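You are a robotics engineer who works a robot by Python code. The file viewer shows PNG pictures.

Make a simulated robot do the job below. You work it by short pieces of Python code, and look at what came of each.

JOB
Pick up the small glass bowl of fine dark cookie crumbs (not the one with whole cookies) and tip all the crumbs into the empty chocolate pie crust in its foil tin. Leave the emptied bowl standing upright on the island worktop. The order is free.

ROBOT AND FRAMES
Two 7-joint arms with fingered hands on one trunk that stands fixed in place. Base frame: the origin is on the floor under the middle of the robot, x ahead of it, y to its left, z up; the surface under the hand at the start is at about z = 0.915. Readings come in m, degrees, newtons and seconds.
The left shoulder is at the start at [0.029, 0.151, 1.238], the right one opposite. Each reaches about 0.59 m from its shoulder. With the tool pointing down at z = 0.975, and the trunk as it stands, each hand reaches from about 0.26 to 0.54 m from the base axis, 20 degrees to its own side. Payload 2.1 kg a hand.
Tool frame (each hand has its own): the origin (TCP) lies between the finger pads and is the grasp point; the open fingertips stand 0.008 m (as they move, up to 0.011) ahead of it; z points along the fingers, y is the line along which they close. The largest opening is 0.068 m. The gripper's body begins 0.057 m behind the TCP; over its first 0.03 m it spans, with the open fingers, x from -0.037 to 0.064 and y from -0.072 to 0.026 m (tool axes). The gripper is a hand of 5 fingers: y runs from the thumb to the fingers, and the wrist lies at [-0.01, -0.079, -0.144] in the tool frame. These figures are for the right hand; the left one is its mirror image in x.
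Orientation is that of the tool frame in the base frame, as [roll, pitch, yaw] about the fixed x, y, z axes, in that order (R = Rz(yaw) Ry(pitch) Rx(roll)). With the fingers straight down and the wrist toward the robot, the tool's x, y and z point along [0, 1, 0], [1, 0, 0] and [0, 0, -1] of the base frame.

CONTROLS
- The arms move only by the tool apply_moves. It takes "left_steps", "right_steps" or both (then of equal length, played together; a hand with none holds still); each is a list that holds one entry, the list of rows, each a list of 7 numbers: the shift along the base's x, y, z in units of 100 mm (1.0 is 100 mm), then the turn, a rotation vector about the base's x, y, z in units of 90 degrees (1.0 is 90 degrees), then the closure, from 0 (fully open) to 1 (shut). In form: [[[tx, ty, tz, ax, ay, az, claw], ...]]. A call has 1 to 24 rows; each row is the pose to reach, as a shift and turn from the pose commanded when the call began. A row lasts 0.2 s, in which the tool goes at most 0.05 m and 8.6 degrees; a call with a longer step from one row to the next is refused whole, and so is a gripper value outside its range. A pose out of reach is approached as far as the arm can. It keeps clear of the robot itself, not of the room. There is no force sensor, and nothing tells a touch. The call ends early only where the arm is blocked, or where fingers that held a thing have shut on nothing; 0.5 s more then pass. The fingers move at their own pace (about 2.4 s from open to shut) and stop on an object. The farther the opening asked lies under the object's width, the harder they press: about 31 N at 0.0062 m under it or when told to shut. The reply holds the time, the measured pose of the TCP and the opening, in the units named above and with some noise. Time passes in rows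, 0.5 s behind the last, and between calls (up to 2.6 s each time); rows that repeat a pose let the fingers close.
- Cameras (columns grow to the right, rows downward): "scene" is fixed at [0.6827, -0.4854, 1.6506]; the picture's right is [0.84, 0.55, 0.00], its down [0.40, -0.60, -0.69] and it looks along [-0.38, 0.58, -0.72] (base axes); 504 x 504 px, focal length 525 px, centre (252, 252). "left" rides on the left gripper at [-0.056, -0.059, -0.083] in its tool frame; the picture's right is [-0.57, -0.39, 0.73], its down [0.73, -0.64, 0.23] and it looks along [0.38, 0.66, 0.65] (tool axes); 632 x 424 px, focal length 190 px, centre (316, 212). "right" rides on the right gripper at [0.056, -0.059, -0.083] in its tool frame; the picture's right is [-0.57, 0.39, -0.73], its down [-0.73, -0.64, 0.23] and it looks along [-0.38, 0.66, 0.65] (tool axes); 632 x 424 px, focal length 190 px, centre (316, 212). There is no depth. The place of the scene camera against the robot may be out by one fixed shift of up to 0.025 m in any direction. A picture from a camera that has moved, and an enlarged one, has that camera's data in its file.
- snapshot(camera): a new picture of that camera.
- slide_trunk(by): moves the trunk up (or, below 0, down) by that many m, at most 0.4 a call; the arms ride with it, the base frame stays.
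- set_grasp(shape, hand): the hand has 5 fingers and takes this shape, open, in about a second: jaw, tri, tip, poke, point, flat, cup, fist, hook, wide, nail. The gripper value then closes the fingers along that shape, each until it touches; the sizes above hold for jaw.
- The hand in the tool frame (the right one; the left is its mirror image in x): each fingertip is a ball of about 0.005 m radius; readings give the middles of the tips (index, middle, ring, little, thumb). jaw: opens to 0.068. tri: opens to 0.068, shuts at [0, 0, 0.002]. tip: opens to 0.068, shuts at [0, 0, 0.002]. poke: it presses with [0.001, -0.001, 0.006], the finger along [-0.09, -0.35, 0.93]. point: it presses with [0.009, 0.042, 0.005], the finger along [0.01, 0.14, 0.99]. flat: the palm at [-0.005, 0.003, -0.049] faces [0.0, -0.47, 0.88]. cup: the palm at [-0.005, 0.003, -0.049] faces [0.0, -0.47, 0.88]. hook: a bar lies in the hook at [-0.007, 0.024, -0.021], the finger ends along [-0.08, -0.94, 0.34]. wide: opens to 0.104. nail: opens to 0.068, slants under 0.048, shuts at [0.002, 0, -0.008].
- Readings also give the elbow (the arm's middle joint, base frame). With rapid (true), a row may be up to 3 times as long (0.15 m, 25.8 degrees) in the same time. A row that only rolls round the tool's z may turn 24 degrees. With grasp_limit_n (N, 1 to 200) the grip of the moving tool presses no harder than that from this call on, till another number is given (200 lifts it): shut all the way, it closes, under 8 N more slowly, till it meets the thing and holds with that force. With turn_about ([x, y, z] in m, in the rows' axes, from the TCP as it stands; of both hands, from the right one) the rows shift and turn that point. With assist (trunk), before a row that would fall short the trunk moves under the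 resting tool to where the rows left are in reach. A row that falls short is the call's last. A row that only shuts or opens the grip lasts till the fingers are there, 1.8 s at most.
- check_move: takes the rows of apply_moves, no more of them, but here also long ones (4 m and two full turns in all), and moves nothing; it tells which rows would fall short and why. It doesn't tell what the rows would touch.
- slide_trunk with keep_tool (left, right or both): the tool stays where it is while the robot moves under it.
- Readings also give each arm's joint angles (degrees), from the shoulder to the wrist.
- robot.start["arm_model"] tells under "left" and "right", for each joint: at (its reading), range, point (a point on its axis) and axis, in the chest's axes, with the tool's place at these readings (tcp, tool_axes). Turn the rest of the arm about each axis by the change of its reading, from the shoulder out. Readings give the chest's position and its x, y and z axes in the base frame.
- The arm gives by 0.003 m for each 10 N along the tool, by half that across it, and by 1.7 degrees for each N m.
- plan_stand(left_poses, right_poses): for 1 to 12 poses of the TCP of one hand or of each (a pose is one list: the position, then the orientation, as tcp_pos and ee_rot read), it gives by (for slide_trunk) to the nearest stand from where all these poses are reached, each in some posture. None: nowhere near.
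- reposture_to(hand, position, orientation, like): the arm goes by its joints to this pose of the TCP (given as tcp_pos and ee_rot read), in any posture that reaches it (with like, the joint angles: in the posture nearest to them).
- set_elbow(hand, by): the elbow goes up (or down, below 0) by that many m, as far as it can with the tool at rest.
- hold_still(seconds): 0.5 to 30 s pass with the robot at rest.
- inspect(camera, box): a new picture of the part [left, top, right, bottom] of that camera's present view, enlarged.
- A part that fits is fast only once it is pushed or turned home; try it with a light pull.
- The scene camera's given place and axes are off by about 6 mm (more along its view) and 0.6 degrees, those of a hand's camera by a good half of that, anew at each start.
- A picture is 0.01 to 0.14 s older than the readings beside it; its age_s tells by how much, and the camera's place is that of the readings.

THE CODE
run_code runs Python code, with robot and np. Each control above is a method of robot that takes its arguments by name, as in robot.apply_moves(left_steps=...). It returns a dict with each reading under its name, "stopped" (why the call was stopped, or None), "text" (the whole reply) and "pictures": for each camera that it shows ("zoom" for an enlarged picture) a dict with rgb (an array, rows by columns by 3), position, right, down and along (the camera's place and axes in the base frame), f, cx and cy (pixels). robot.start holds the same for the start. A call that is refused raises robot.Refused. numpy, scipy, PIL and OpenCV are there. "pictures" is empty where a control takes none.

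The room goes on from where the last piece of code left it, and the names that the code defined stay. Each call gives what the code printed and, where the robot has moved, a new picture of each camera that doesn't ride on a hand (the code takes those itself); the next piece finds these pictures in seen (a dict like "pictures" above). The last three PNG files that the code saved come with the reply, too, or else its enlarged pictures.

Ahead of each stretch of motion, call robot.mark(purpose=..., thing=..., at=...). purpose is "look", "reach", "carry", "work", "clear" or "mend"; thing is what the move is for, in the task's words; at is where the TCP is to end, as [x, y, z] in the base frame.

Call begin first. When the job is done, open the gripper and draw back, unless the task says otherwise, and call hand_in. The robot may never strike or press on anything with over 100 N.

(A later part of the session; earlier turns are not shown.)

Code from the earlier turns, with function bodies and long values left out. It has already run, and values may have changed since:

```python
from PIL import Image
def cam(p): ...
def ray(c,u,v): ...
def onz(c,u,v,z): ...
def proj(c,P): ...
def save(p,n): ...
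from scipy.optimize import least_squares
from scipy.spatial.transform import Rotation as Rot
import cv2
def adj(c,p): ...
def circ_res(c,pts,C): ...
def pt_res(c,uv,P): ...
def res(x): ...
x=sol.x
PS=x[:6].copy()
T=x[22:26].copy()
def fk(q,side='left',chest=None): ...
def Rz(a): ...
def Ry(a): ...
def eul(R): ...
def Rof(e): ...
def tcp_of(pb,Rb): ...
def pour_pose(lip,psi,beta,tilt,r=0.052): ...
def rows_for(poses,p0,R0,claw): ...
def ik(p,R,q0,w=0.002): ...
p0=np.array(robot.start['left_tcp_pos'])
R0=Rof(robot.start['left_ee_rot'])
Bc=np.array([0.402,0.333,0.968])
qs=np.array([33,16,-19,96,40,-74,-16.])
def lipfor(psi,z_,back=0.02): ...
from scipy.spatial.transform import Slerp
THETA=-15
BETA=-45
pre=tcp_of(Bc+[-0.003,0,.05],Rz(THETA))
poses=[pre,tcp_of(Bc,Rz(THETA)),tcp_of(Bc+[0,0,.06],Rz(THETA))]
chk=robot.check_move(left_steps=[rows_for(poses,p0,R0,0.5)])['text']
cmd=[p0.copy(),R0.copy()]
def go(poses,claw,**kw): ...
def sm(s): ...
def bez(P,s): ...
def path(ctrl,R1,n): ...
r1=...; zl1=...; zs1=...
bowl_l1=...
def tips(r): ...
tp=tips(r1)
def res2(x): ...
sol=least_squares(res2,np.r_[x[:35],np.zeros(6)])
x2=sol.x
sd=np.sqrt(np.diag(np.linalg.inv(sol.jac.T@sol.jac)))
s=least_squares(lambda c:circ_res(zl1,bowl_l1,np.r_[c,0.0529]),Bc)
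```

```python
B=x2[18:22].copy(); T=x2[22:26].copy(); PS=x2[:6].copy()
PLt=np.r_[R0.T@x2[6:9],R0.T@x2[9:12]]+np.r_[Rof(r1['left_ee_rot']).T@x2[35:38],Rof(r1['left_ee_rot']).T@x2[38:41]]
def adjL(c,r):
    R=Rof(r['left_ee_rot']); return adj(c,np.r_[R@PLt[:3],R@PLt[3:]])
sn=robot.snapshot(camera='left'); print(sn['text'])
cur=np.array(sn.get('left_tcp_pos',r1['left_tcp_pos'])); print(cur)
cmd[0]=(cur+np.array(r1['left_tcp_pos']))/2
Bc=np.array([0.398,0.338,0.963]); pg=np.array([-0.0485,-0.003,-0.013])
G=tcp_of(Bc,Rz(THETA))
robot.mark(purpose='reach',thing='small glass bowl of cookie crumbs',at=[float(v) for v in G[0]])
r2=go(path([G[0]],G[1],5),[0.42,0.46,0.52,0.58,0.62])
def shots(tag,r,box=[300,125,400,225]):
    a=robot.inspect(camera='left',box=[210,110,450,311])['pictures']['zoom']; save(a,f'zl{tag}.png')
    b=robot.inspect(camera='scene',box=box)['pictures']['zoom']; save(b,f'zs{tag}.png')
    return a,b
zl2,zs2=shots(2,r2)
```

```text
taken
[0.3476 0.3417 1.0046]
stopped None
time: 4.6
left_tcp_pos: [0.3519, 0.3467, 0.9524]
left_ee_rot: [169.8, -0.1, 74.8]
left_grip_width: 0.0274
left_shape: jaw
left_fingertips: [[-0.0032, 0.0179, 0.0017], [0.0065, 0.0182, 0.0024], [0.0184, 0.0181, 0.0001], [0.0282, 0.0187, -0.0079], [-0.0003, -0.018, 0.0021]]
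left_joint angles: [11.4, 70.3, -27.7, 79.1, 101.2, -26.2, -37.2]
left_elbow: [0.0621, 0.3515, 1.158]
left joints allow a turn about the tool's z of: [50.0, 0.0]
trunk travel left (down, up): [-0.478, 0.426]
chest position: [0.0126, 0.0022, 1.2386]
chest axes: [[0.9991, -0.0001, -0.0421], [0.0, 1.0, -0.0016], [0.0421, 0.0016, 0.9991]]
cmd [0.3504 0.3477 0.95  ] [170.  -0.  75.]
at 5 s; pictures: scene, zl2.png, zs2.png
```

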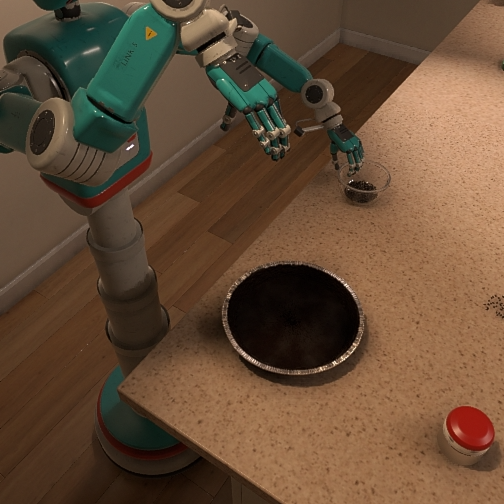

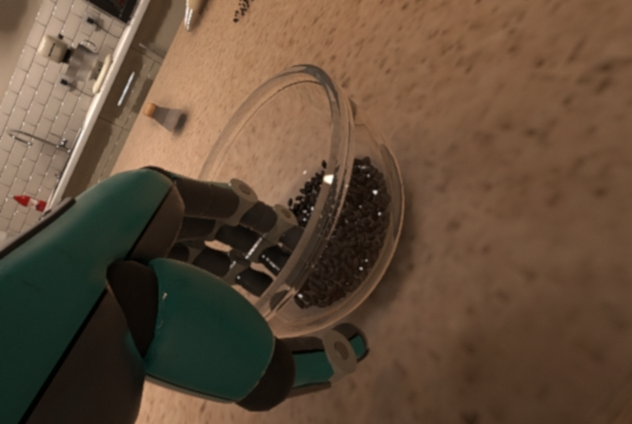

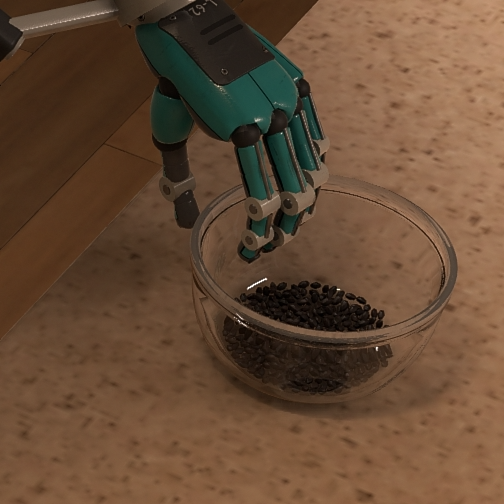

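```python
bowl_l2=[(200,175),(215,142),(240,108),(270,80),(305,65),(330,76),(349,102),(354,140),(349,185),(332,232),(310,272),(285,305)]
c2=adjL(zl2,r2)
def pix_res(c,pts,C,n=(0,0,1),r=0.0531):
    n=np.array(n,float); n/=np.linalg.norm(n); e1=np.cross(n,[0.3,1,0.1]); e1/=np.linalg.norm(e1); e2=np.cross(n,e1)
    a=np.linspace(0,2*np.pi,3000); uv=proj(c,np.array(C)+r*(np.outer(np.cos(a),e1)+np.outer(np.sin(a),e2)))
    out=[]
    for p in pts:
        d=np.linalg.norm(uv-p,axis=1); i=min(d.argmin(),len(a)-2); t=uv[i+1]-uv[i]; t/=np.linalg.norm(t); w=np.array(p)-uv[i]
        out.append(t[0]*w[1]-t[1]*w[0])
    return np.array(out)
s=least_squares(lambda c:pix_res(c2,bowl_l2,c),Bc,diff_step=1e-4); print(s.x,s.fun)
R2=Rof(r2['left_ee_rot']); print('centre in tool',R2.T@(s.x-r2['left_tcp_pos']))
for t in tips(r2): print('radius',np.hypot(*(t-s.x)[:2]).round(4),'depth',(s.x[2]-t[2]).round(4))
```

```text
[0.3939 0.3404 0.9632] [ 1.0044  2.6443  1.305   0.1942 -0.5838 -3.9906  0.7773  2.4707  3.6601  1.4993 -1.0063 -3.4015]
centre in tool [ 0.0049  0.0434 -0.0032]
radius 0.0256 depth 0.0093
radius 0.0239 depth 0.01
radius 0.0278 depth 0.0077
radius 0.0343 depth -0.0003
radius 0.0598 depth 0.0161
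at 5 s; pictures: none, as the robot has not moved
```

```python
def ov(p,c,items,name,k=2,gain=1.5):
    im=cv2.resize(np.clip(p['rgb'].astype(float)*gain,0,255).astype(np.uint8),None,fx=k,fy=k,interpolation=cv2.INTER_CUBIC)
    for P,col in items:
        for u,v in proj(c,P)*k: cv2.circle(im,(int(u),int(v)),1 if len(P)>10 else 3,col,-1)
    Image.fromarray(im).save(name)
def circ(C,r,R=np.eye(3),n=80):
    a=np.linspace(0,2*np.pi,n); return np.array(C)+np.stack([r*np.cos(a),r*np.sin(a),0*a],1)@R.T
zz=robot.inspect(camera='left',box=[230,125,430,260])['pictures']['zoom']
print(cam(zz),cam(zl2))
ov(zz,adjL(zz,r2),[(circ(Bc,0.0531),(0,255,0)),(circ(s.x,0.0531),(0,100,255)),(tips(r2),(255,0,0))],'o1.png')
ov(zs2,adj(zs2,PS),[(circ(Bc,0.0531),(0,255,0)),(tips(r2),(255,0,0))],'o2.png')
ov(zl1,adjL(zl1,r1),[(circ(Bc,0.0531),(0,255,0)),(tips(r1),(255,0,0))],'o3.png')
```

```text
{'position': array([0.2664, 0.312 , 1.0212]), 'right': array([-0.392 , -0.4773, -0.7865]), 'down': array([-0.3778,  0.863 , -0.3354]), 'along': array([ 0.8388,  0.1657, -0.5187]), 'f': 598.2, 'cx': 272.0, 'cy': 273.2, 'age_s': 0.083} {'position': array([0.2664, 0.312 , 1.0212]), 'right': array([-0.392 , -0.4773, -0.7865]), 'down': array([-0.3778,  0.863 , -0.3354]), 'along': array([ 0.8388,  0.1657, -0.5187]), 'f': 401.8, 'cx': 286.5, 'cy': 215.2, 'age_s': 0.083}
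at 5 s; pictures: o1.png, o2.png, o3.png
```

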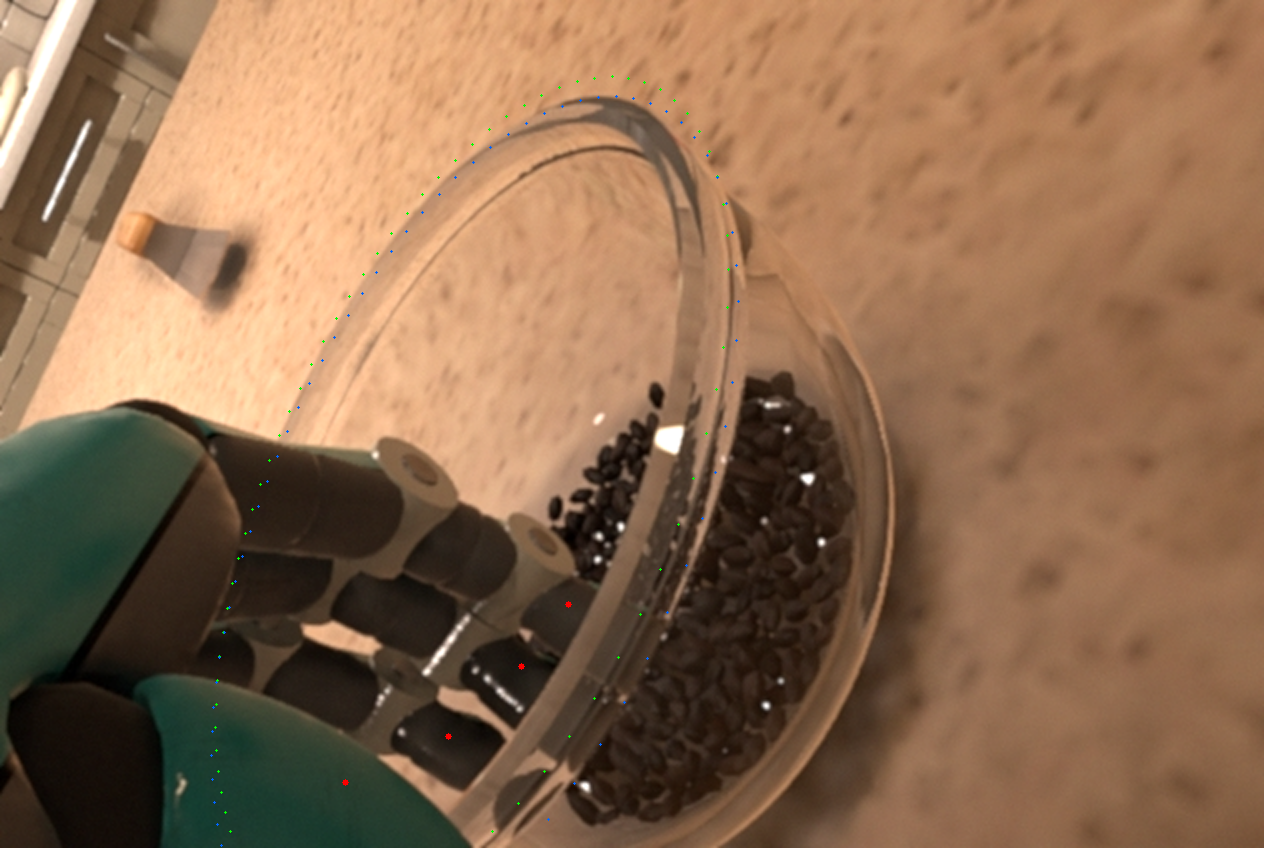

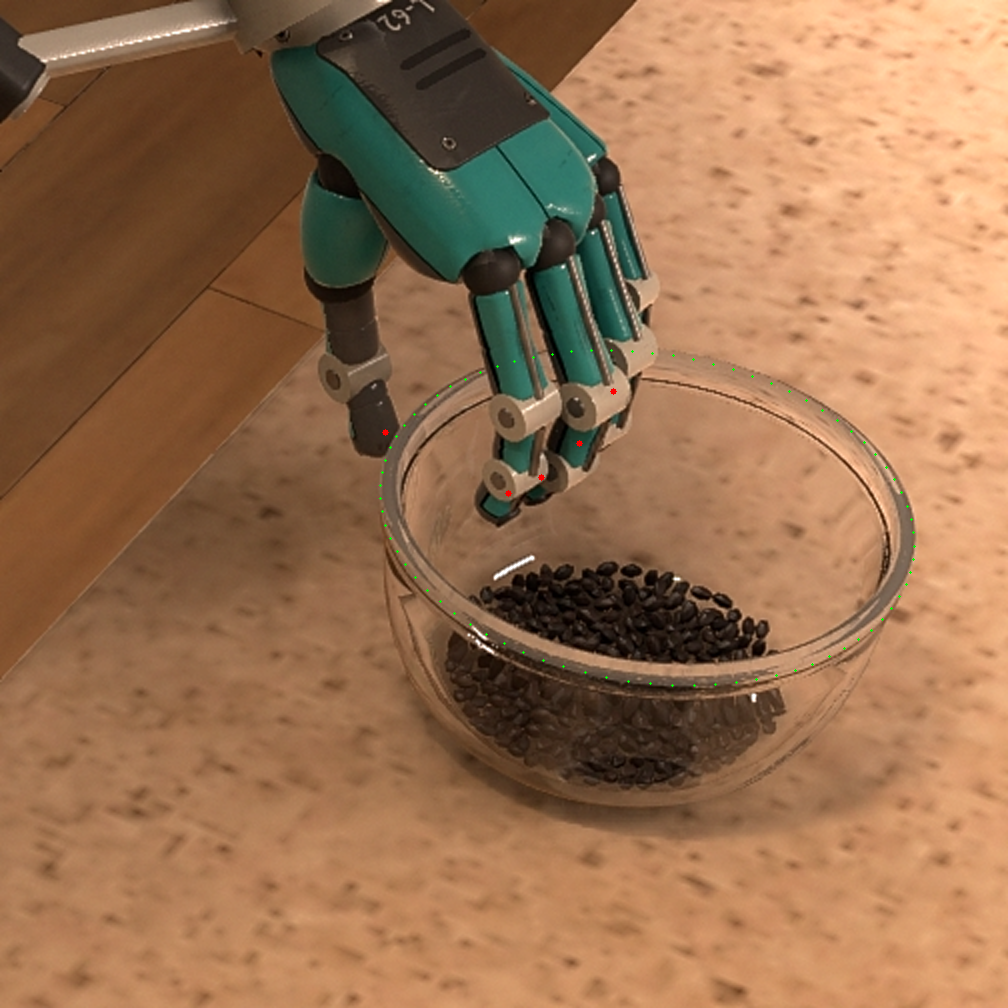

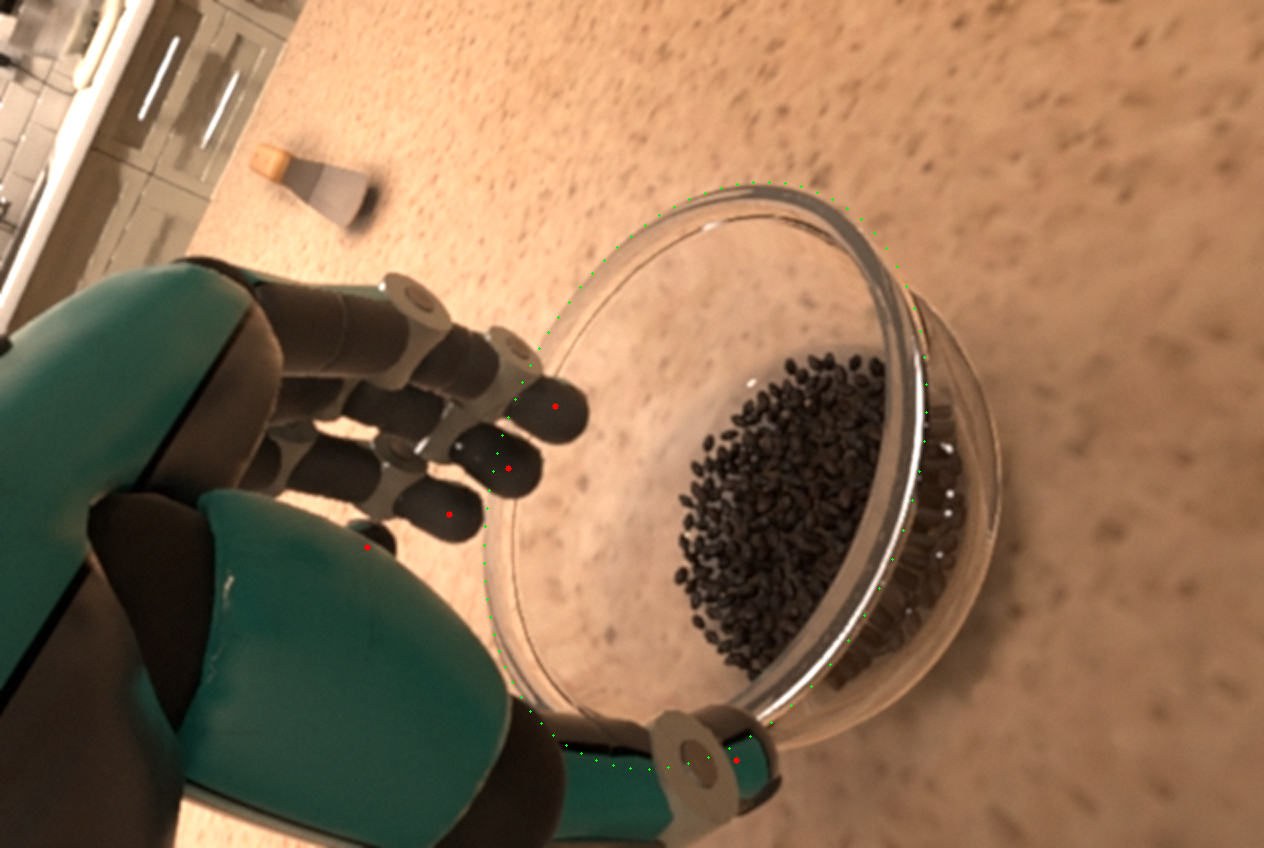

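```python
G2=(G[0]+[-0.0015,0.0004,-0.002],G[1])
r3=go([G2,G2],[0.7,1.0])
zl3,zs3=shots(3,r3)
```

```text
stopped None
time: 6.5
left_tcp_pos: [0.3502, 0.3481, 0.9494]
left_ee_rot: [169.8, -0.2, 74.8]
left_grip_width: 0.0
left_shape: jaw
left_fingertips: [[-0.0034, 0.0062, 0.0039], [0.0075, 0.0011, 0.0021], [0.0171, 0.0021, -0.0035], [0.0277, 0.0098, -0.0094], [-0.0053, -0.0019, 0.0011]]
left_joint angles: [10.9, 70.0, -27.4, 78.8, 101.7, -26.0, -38.2]
left_elbow: [0.0637, 0.3552, 1.1567]
left joints allow a turn about the tool's z of: [50.0, 0.0]
trunk travel left (down, up): [-0.478, 0.426]
chest position: [0.0126, 0.002, 1.2386]
chest axes: [[0.9991, 0.0, -0.0421], [0.0, 1.0, -0.0013], [0.0421, 0.0013, 0.9991]]
cmd [0.3489 0.3481 0.948 ] [170.   0.  75.]
at 7 s; pictures: scene, zl3.png, zs3.png
```

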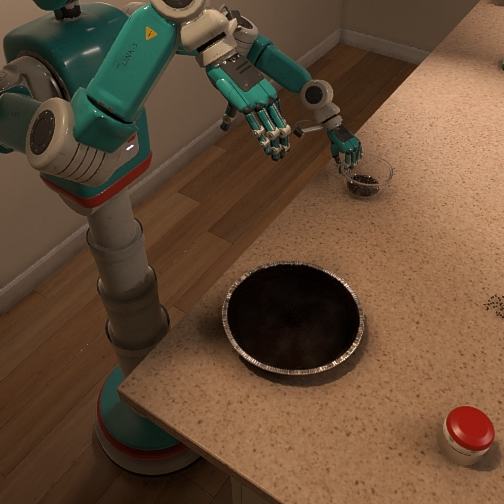

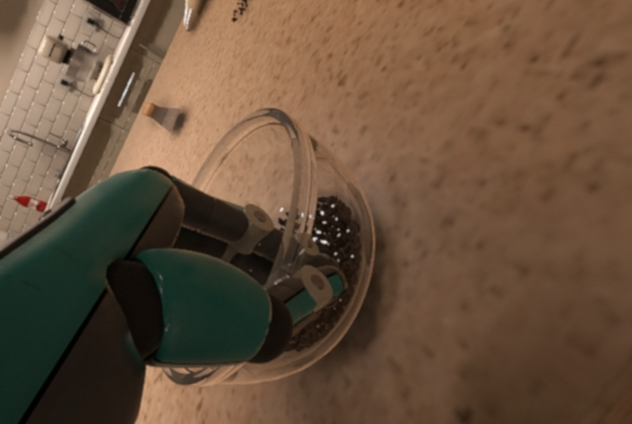

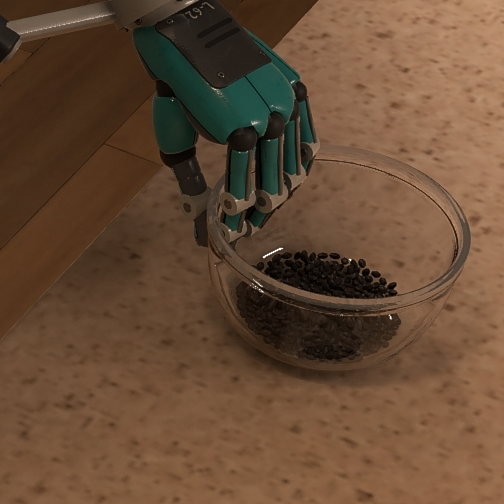

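```python
zz=robot.inspect(camera='left',box=[255,150,415,300])['pictures']['zoom']
ov(zz,adjL(zz,r3),[(tips(r3),(255,0,0))],'o1.png')
zq=robot.inspect(camera='scene',box=[322,135,398,211])['pictures']['zoom']
ov(zq,adj(zq,PS),[(tips(r3),(255,0,0))],'o2.png')
ps3=[(208,218),(212,193),(330,146),(375,151),(420,171),(455,201),(471,238),(463,268),(435,296),(390,311),(340,310),(290,298),(245,275),(218,247)]
pl3=[(194,180),(213,150),(240,122),(268,108),(292,117),(305,150),(305,195),(297,240),(285,275),(166,375),(180,384)]
def fitbowl(views,C0,n0=(0,0,1)):
    n0=np.array(n0,float); e1=np.cross(n0,[1,0.2,0.1]); e1/=np.linalg.norm(e1); e2=np.cross(n0,e1)
    f=lambda v:np.concatenate([pix_res(c,p,v[:3],n0+(v[3]-1)*e1+(v[4]-1)*e2)/w for c,p,w in views])
    s=least_squares(f,np.r_[C0,1,1],diff_step=1e-4); n=n0+(s.x[3]-1)*e1+(s.x[4]-1)*e2
    return s.x[:3],n/np.linalg.norm(n),np.abs(s.fun).max()
C3,n3,e=fitbowl([(adj(zs3,PS),ps3,1.5),(adjL(zl3,r3),pl3,3)],Bc+[0,0.015,0]); R3=Rof(r3['left_ee_rot'])
print(C3,n3,e,'tool',R3.T@(C3-r3['left_tcp_pos']),R3.T@n3)
for t in tips(r3):
    w=t-C3; print('radius',np.linalg.norm(w-n3*(w@n3)).round(4),'depth',(-w@n3).round(4))
```

```text
[0.3953 0.3583 0.9638] [ 0.0142 -0.0087  0.9999] 3.2303261365001545 tool [ 0.0217  0.0428 -0.0069] [-0.0012  0.1928 -0.9812]
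radius 0.0421 depth 0.0176
radius 0.0417 depth 0.0168
radius 0.0395 depth 0.0112
radius 0.0334 depth 0.0039
radius 0.0502 depth 0.0164
at 8 s; pictures: o1.png, o2.png
```

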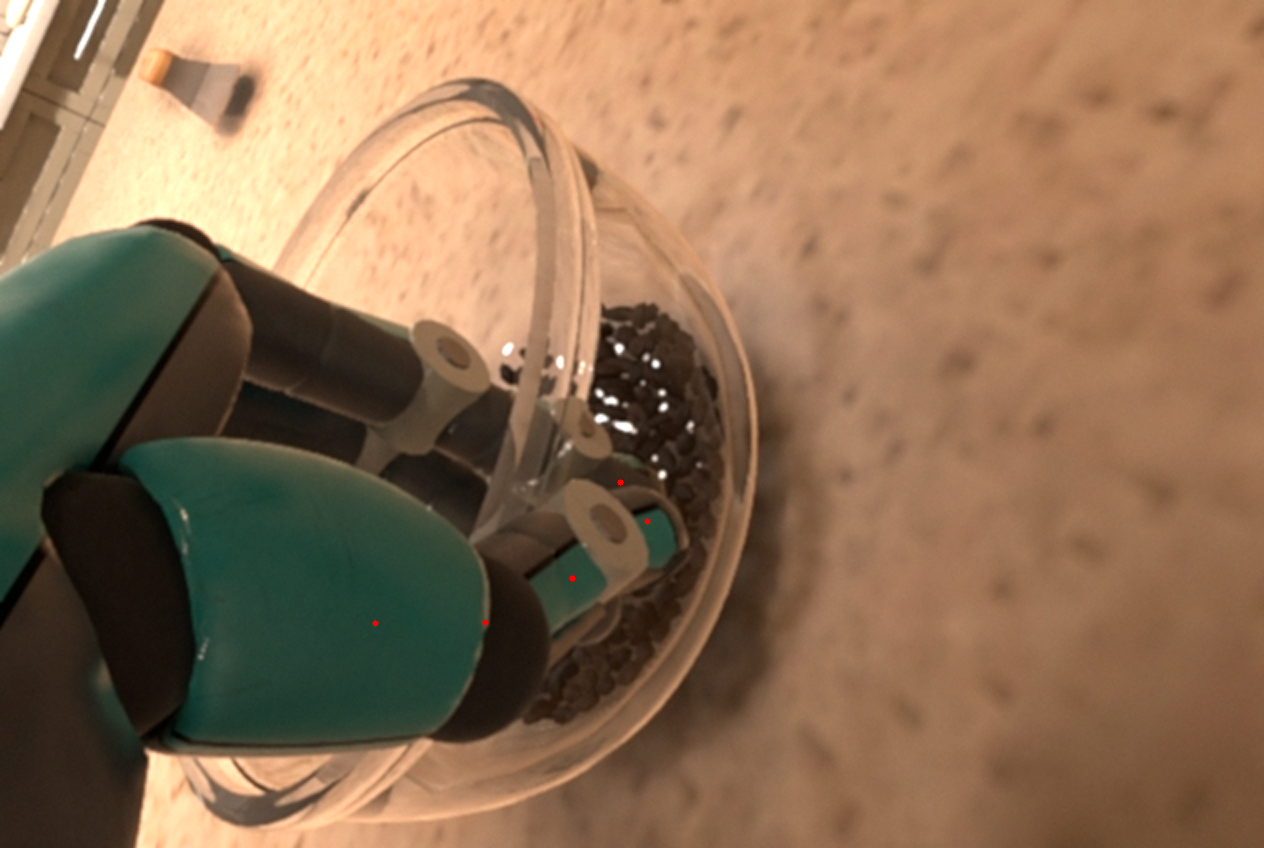

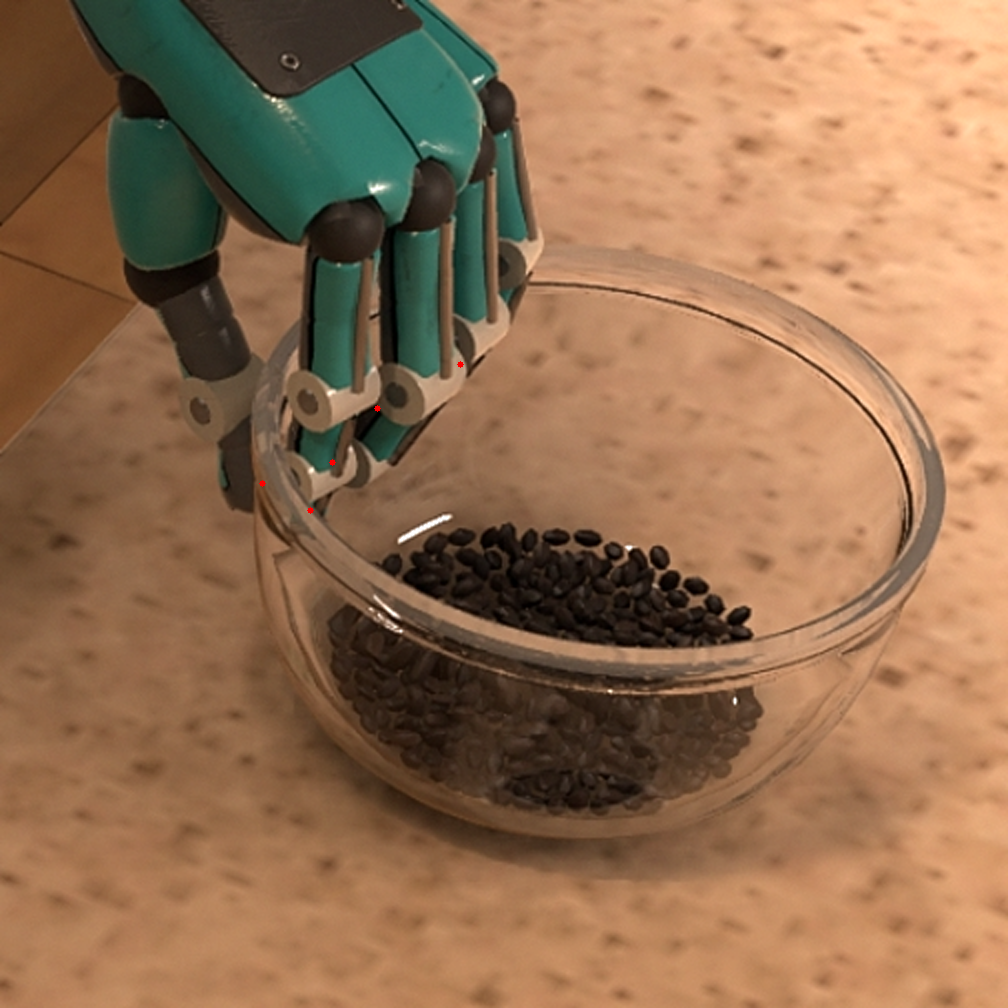

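```python
robot.mark(purpose='carry',thing='small glass bowl of cookie crumbs',at=[0.41,0.05,1.01])
r4=go(path([G2[0]+[0,0,0.03]],G2[1],4),1.0)
zl4,zs4=shots(4,r4,[300,115,400,215])
```

```text
stopped None
time: 8.9
left_tcp_pos: [0.3493, 0.3479, 0.9789]
left_ee_rot: [170.0, -0.2, 74.8]
left_grip_width: 0.0
left_shape: jaw
left_fingertips: [[-0.0034, 0.0062, 0.0039], [0.0074, -0.0024, 0.0007], [0.0173, -0.0031, -0.0028], [0.0275, 0.0047, -0.0083], [-0.0067, -0.0012, 0.0]]
left_joint angles: [10.4, 76.6, -26.9, 84.9, 101.0, -26.5, -30.9]
left_elbow: [0.0608, 0.3617, 1.1795]
left joints allow a turn about the tool's z of: [60.0, 0.0]
trunk travel left (down, up): [-0.478, 0.426]
chest position: [0.0128, 0.0025, 1.2386]
chest axes: [[0.9991, 0.0, -0.0422], [0.0, 1.0, -0.0017], [0.0422, 0.0017, 0.9991]]
cmd [0.3489 0.3481 0.978 ] [170.   0.  75.]
at 9 s; pictures: scene, zl4.png, zs4.png
```

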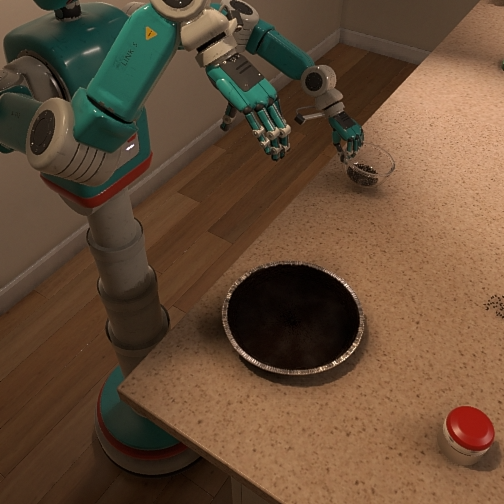

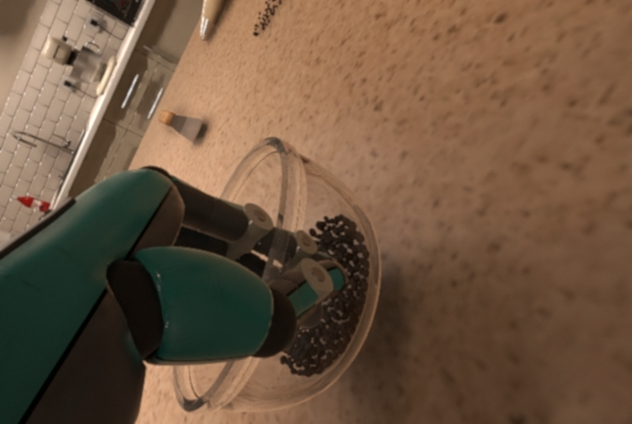

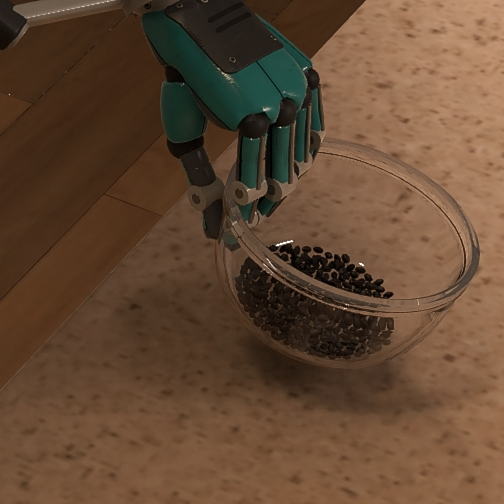

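```python
ps4=[(224,200),(228,175),(330,138),(380,149),(425,175),(462,212),(481,255),(474,285),(445,307),(400,313),(350,304),(300,284),(258,255),(233,226)]
pl4=[(221,193),(238,165),(258,145),(275,137),(293,150),(293,190),(286,230),(276,270),(176,385),(182,405),(196,411),(215,395),(174,368)]
C4,n4,e=fitbowl([(adj(zs4,PS),ps4,1.5),(adjL(zl4,r4),pl4,3)],C3+[0,0.005,0.015],(0.2,0.1,0.97)); R4=Rof(r4['left_ee_rot'])
print(C4,n4,e,'tilt',np.degrees(np.arccos(n4[2])),'tool',R4.T@(C4-r4['left_tcp_pos']),R4.T@n4)
for t in tips(r4):
    w=t-C4; print('radius',np.linalg.norm(w-n4*(w@n4)).round(4),'depth',(-w@n4).round(4))
a,b=shots('4b',r4,[300,115,400,215])
d=np.abs(cv2.GaussianBlur(a['rgb'],(0,0),1).astype(int)-cv2.GaussianBlur(zl4['rgb'],(0,0),1).astype(int))
Image.fromarray(np.clip(d*5,0,255).astype(np.uint8)).save('d.png')
```

```text
[0.3943 0.365  0.9863] [0.1779 0.0613 0.9821] 1.768402410573609 tilt 10.846988677191819 tool [ 0.0283  0.0396 -0.0005] [ 0.1092  0.3238 -0.9398]
radius 0.0425 depth 0.0184
radius 0.0438 depth 0.017
radius 0.0423 depth 0.0128
radius 0.0356 depth 0.004
radius 0.0509 depth 0.0175
at 10 s; pictures: zl4b.png, zs4b.png, d.png
```

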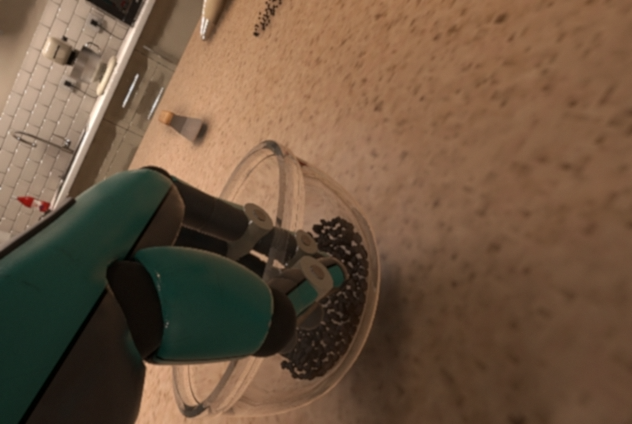

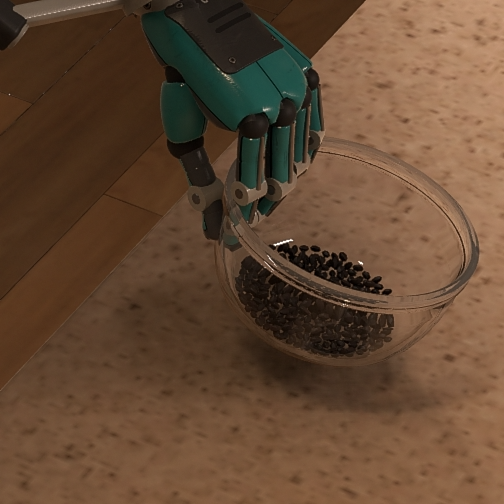

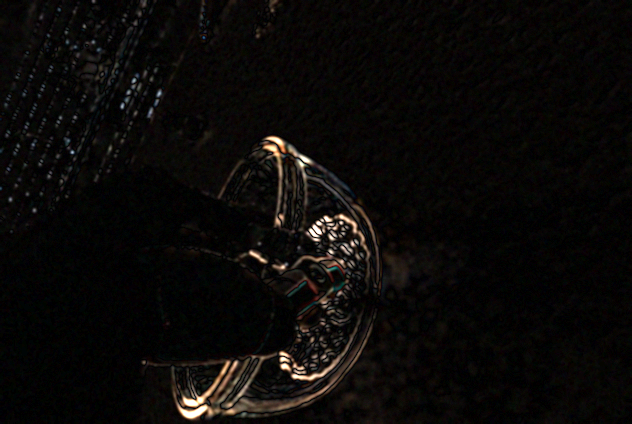

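```python
a2,b2=shots('4c',r4,[300,115,400,215])
def diff(a,b):
    d=np.abs(cv2.GaussianBlur(a['rgb'],(0,0),1).astype(int)-cv2.GaussianBlur(b['rgb'],(0,0),1).astype(int))
    Image.fromarray(np.clip(d*5,0,255).astype(np.uint8)).save('d.png')
diff(a,a2)
ck=robot.check_move(left_steps=[[[0,0,0,0,0,0,1]]]); print(ck['text'])
```

```text
every row is in reach
left fingertips at the last pose, as now bent (base frame): [[0.355, 0.342, 0.977], [0.35, 0.355, 0.978], [0.35, 0.365, 0.982], [0.36, 0.374, 0.989], [0.348, 0.341, 0.979]]
at 10 s; pictures: scene, zl4c.png, zs4c.png, d.png
```

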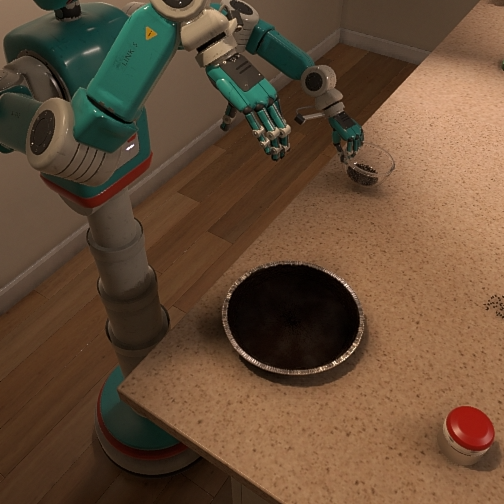

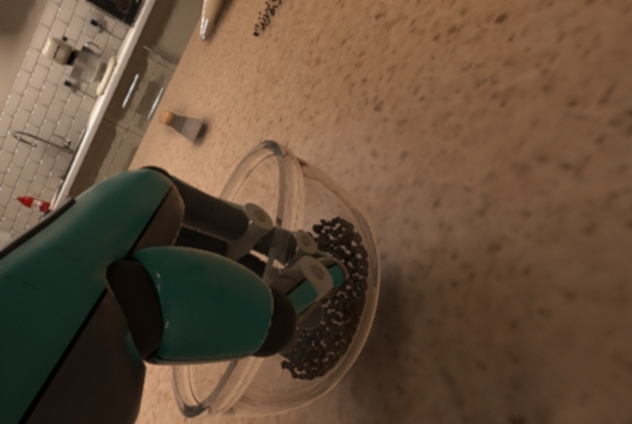

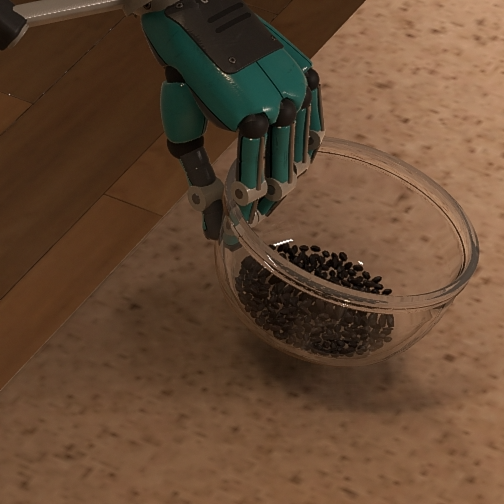

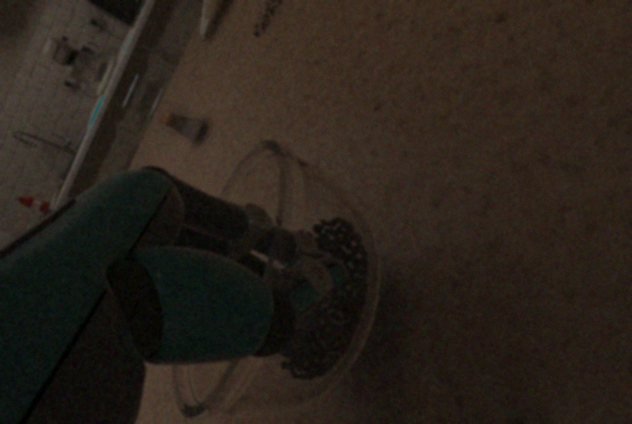

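```python
r5=robot.hold_still(seconds=1.0); print(r5['time'],r5['left_tcp_pos'],r5['left_fingertips'],r5['left_grip_width'])
zl5,zs5=shots('5',r5,[300,115,400,215])
def diff(a,b):
    A=cv2.GaussianBlur(a['rgb'],(0,0),1).astype(float); Bb=cv2.GaussianBlur(b['rgb'],(0,0),1).astype(float)
    Bb*=A.mean((0,1))/Bb.mean((0,1))
    Image.fromarray(np.clip(np.abs(A-Bb)*5,0,255).astype(np.uint8)).save('d.png')
diff(a2,zl5)
```

```text
11.5 [0.3494, 0.3478, 0.9789] [[-0.0034, 0.0062, 0.0039], [0.0067, -0.0034, 0.001], [0.0173, -0.0057, -0.0032], [0.0268, 0.0029, -0.0089], [-0.0074, 0.0007, -0.0004]] 0.0
at 12 s; pictures: scene, zl5.png, zs5.png, d.png
```

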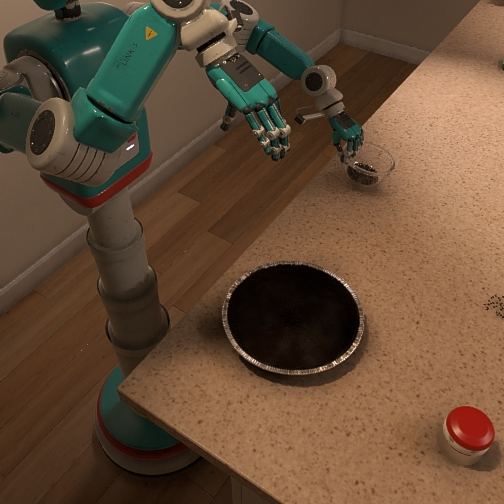

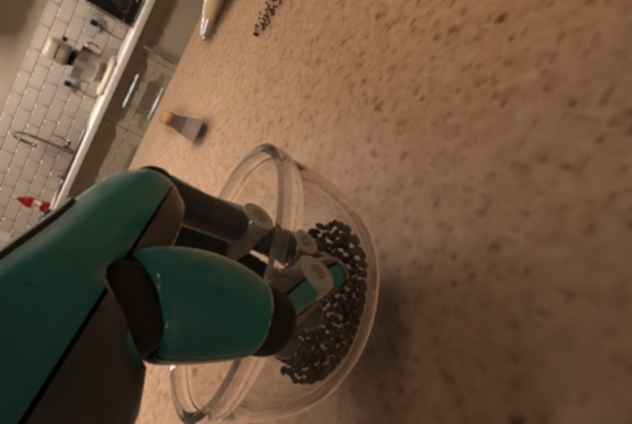

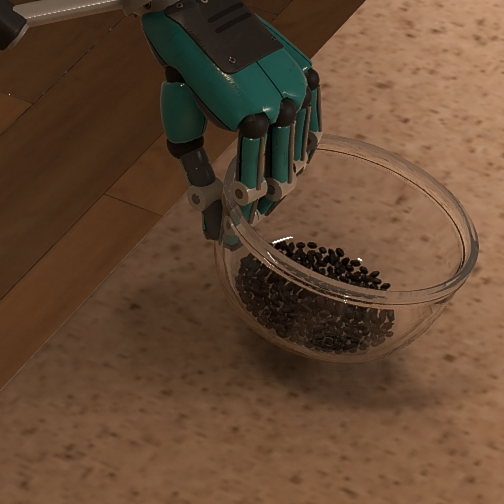

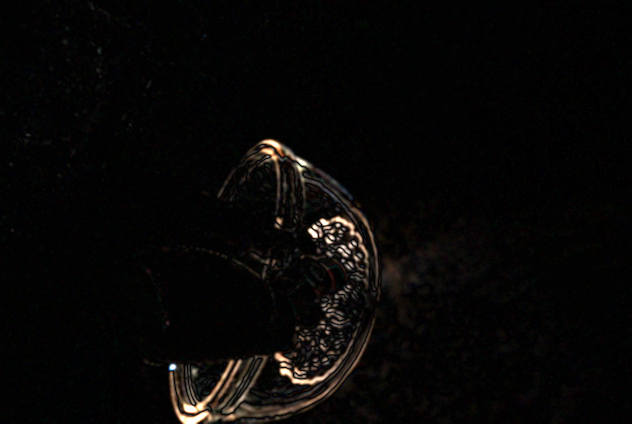

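```python
zl5,zs5=shots('5',r5,[300,115,400,215])
print(robot.check_move(left_steps=[[[0,0,0,0,0,0,1]]])['text'])
ps5=[(224,195),(228,170),(330,134),(380,145),(425,171),(460,206),(478,247),(471,277),(442,299),(400,305),(350,297),(300,277),(258,249),(233,220)]
pl5=[(219,192),(234,168),(252,150),(268,143),(286,156),(290,195),(284,235),(275,270),(173,390),(179,413),(193,421),(212,402),(170,368)]
C5,n5,e=fitbowl([(adj(zs5,PS),ps5,1.5),(adjL(zl5,r5),pl5,3)],C4,n4); R5=Rof(r5['left_ee_rot'])
print(C5,n5,e,'tilt',np.degrees(np.arccos(n5[2])),'tool',R5.T@(C5-r5['left_tcp_pos']),R5.T@n5)
def Rto(n):
    ax=np.cross([0,0,1],n); return Rot.from_rotvec(ax/np.linalg.norm(ax)*np.arccos(n[2])).as_matrix()
ov(zl5,adjL(zl5,r5),[(circ(C5,0.0531,Rto(n5)),(0,255,0))],'o1.png')
ov(zs5,adj(zs5,PS),[(circ(C5,0.0531,Rto(n5)),(0,255,0))],'o2.png')
```

```text
every row is in reach
left fingertips at the last pose, as now bent (base frame): [[0.355, 0.342, 0.977], [0.349, 0.355, 0.978], [0.348, 0.366, 0.981], [0.358, 0.373, 0.989], [0.348, 0.34, 0.979]]
[0.3924 0.3672 0.9874] [0.1721 0.0716 0.9825] 2.057791958696212 tilt 10.742874903242903 tool [ 0.03    0.0373 -0.0019] [ 0.1176  0.3156 -0.9416]
at 12 s; pictures: scene, zs5.png, o1.png, o2.png
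```

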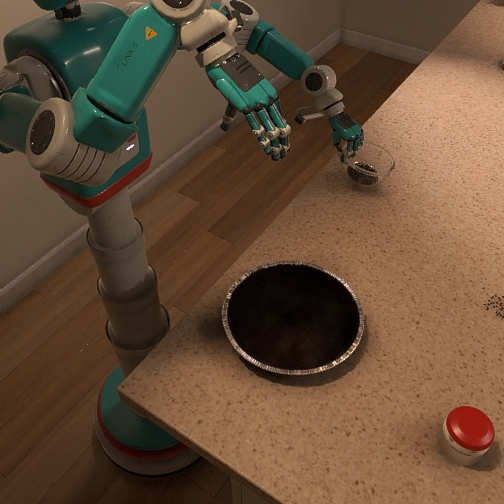

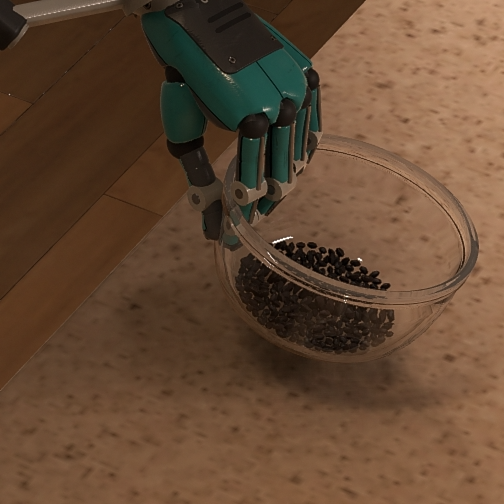

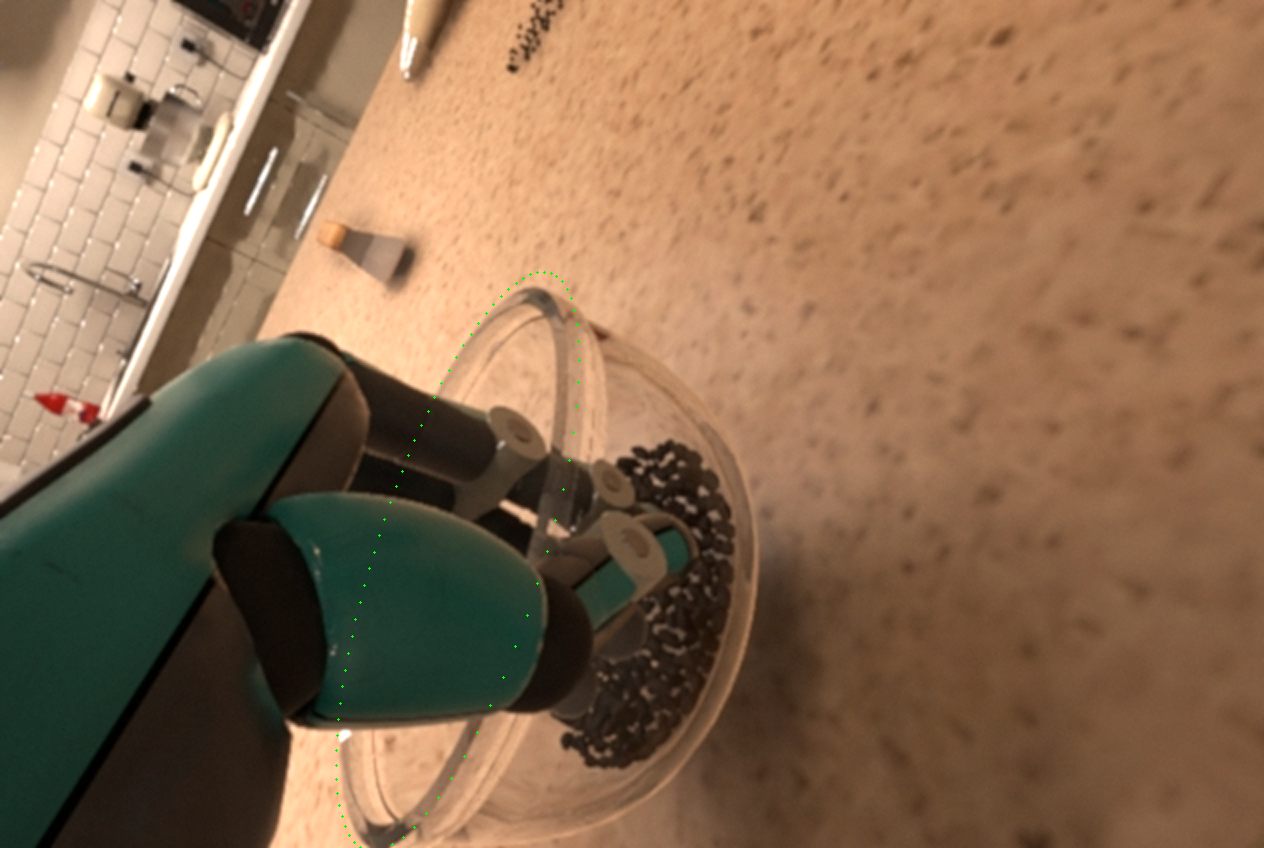

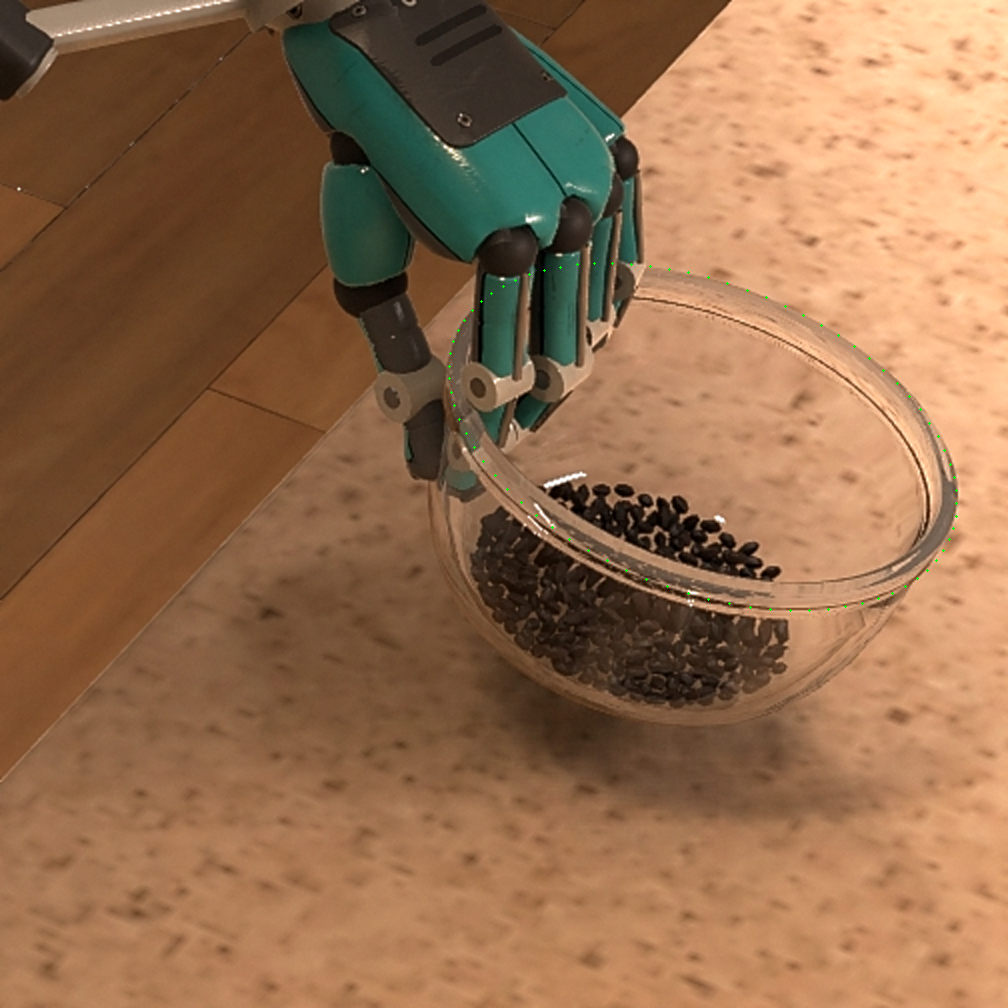

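```python
Ct=R5.T@(C5-r5['left_tcp_pos']); nt=R5.T@n5
Rn=Rto(n5).T@cmd[1]
pn=cmd[0].copy(); pn[2]=0.9638-0.001-(Rn@Ct)[2]
print(pn,eul(Rn))
robot.mark(purpose='mend',thing='small glass bowl of cookie crumbs',at=[float(v) for v in pn])
r6=go(path([pn],Rn,4),1.0)
r7=go([(pn,Rn)]*4,1.0,grasp_limit_n=15)
zl7,zs7=shots('7',r7)
```

```text
[0.3489 0.3481 0.9458] [161.4496  -6.5282  75.4885]
stopped None
time: 12.8
left_tcp_pos: [0.3489, 0.3459, 0.9485]
left_ee_rot: [161.0, -7.0, 75.5]
left_grip_width: 0.0
left_shape: jaw
left_fingertips: [[-0.0037, -0.0037, 0.0002], [0.0064, -0.011, -0.0049], [0.0174, -0.0046, -0.0025], [0.0268, 0.0029, -0.0089], [-0.0151, 0.0166, -0.0112]]
left_joint angles: [-1.7, 68.3, -18.4, 83.1, 107.6, -13.2, -51.2]
left_elbow: [0.0486, 0.3494, 1.1487]
left joints allow a turn about the tool's z of: [80.0, 0.0]
trunk travel left (down, up): [-0.478, 0.426]
chest position: [0.0111, -0.0002, 1.2405]
chest axes: [[0.9992, 0.0, -0.0406], [0.0, 1.0, -0.0004], [0.0406, 0.0004, 0.9992]]
cmd [0.3489 0.3481 0.9458] [161.4496  -6.5282  75.4885]
stopped None
time: 14.1
left_tcp_pos: [0.3497, 0.3471, 0.9474]
left_ee_rot: [161.2, -6.9, 75.3]
left_grip_width: 0.0
left_shape: jaw
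left_fingertips: [[-0.003, -0.0043, -0.0004], [0.0056, -0.0068, -0.0004], [0.0167, -0.0021, -0.0017], [0.0278, 0.0043, -0.0092], [-0.0157, 0.0165, -0.0101]]
left_joint angles: [-1.5, 68.3, -18.7, 83.0, 107.3, -13.1, -51.0]
left_elbow: [0.0486, 0.3494, 1.1487]
left joints allow a turn about the tool's z of: [80.0, 0.0]
trunk travel left (down, up): [-0.478, 0.426]
chest position: [0.0127, 0.0013, 1.2394]
chest axes: [[0.9992, 0.0, -0.0411], [0.0, 1.0, -0.0008], [0.0411, 0.0008, 0.9992]]
cmd [0.3489 0.3481 0.9458] [161.4496  -6.5282  75.4885]
at 14 s; pictures: scene, zl7.png, zs7.png
```

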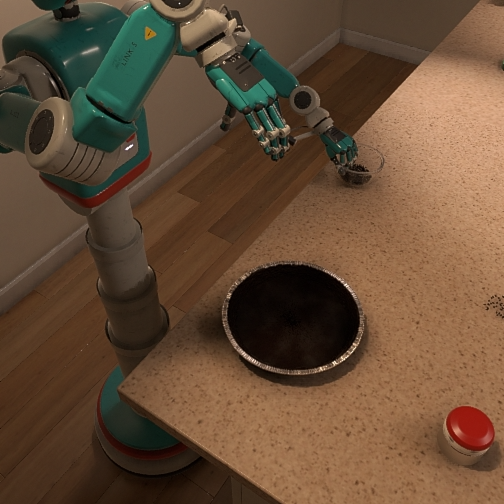

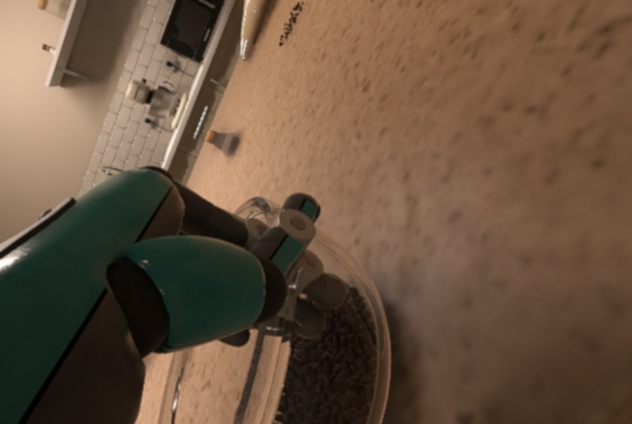

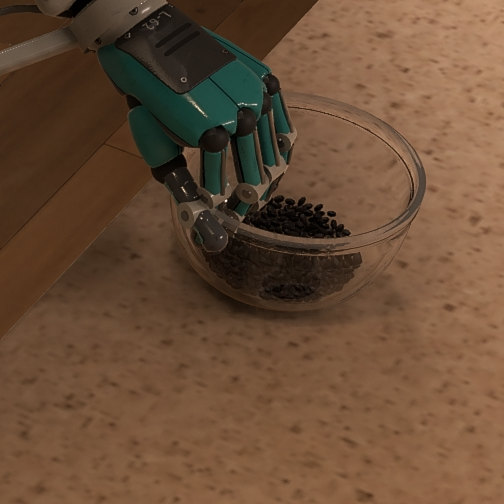

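```python
ck=robot.check_move(left_steps=[[[0,0,0,0,0,0,1]]]); print(ck['text'])
zl8=robot.inspect(camera='left',box=[220,185,460,350])['pictures']['zoom']
ov(zl8,adjL(zl8,r7),[(tips(r7),(255,0,0))],'o1.png')
zs8=robot.inspect(camera='scene',box=[315,125,395,205])['pictures']['zoom']
ov(zs8,adj(zs8,PS),[(tips(r7),(255,0,0))],'o2.png')
zw=robot.inspect(camera='scene',box=[280,90,460,270])['pictures']['zoom']; ov(zw,zw,[],'o3.png',gain=1.2)
```

```text
every row is in reach
left fingertips at the last pose, as now bent (base frame): [[0.346, 0.346, 0.945], [0.345, 0.355, 0.947], [0.352, 0.365, 0.949], [0.358, 0.373, 0.96], [0.357, 0.328, 0.96]]
at 14 s; pictures: scene, o1.png, o2.png, o3.png
```

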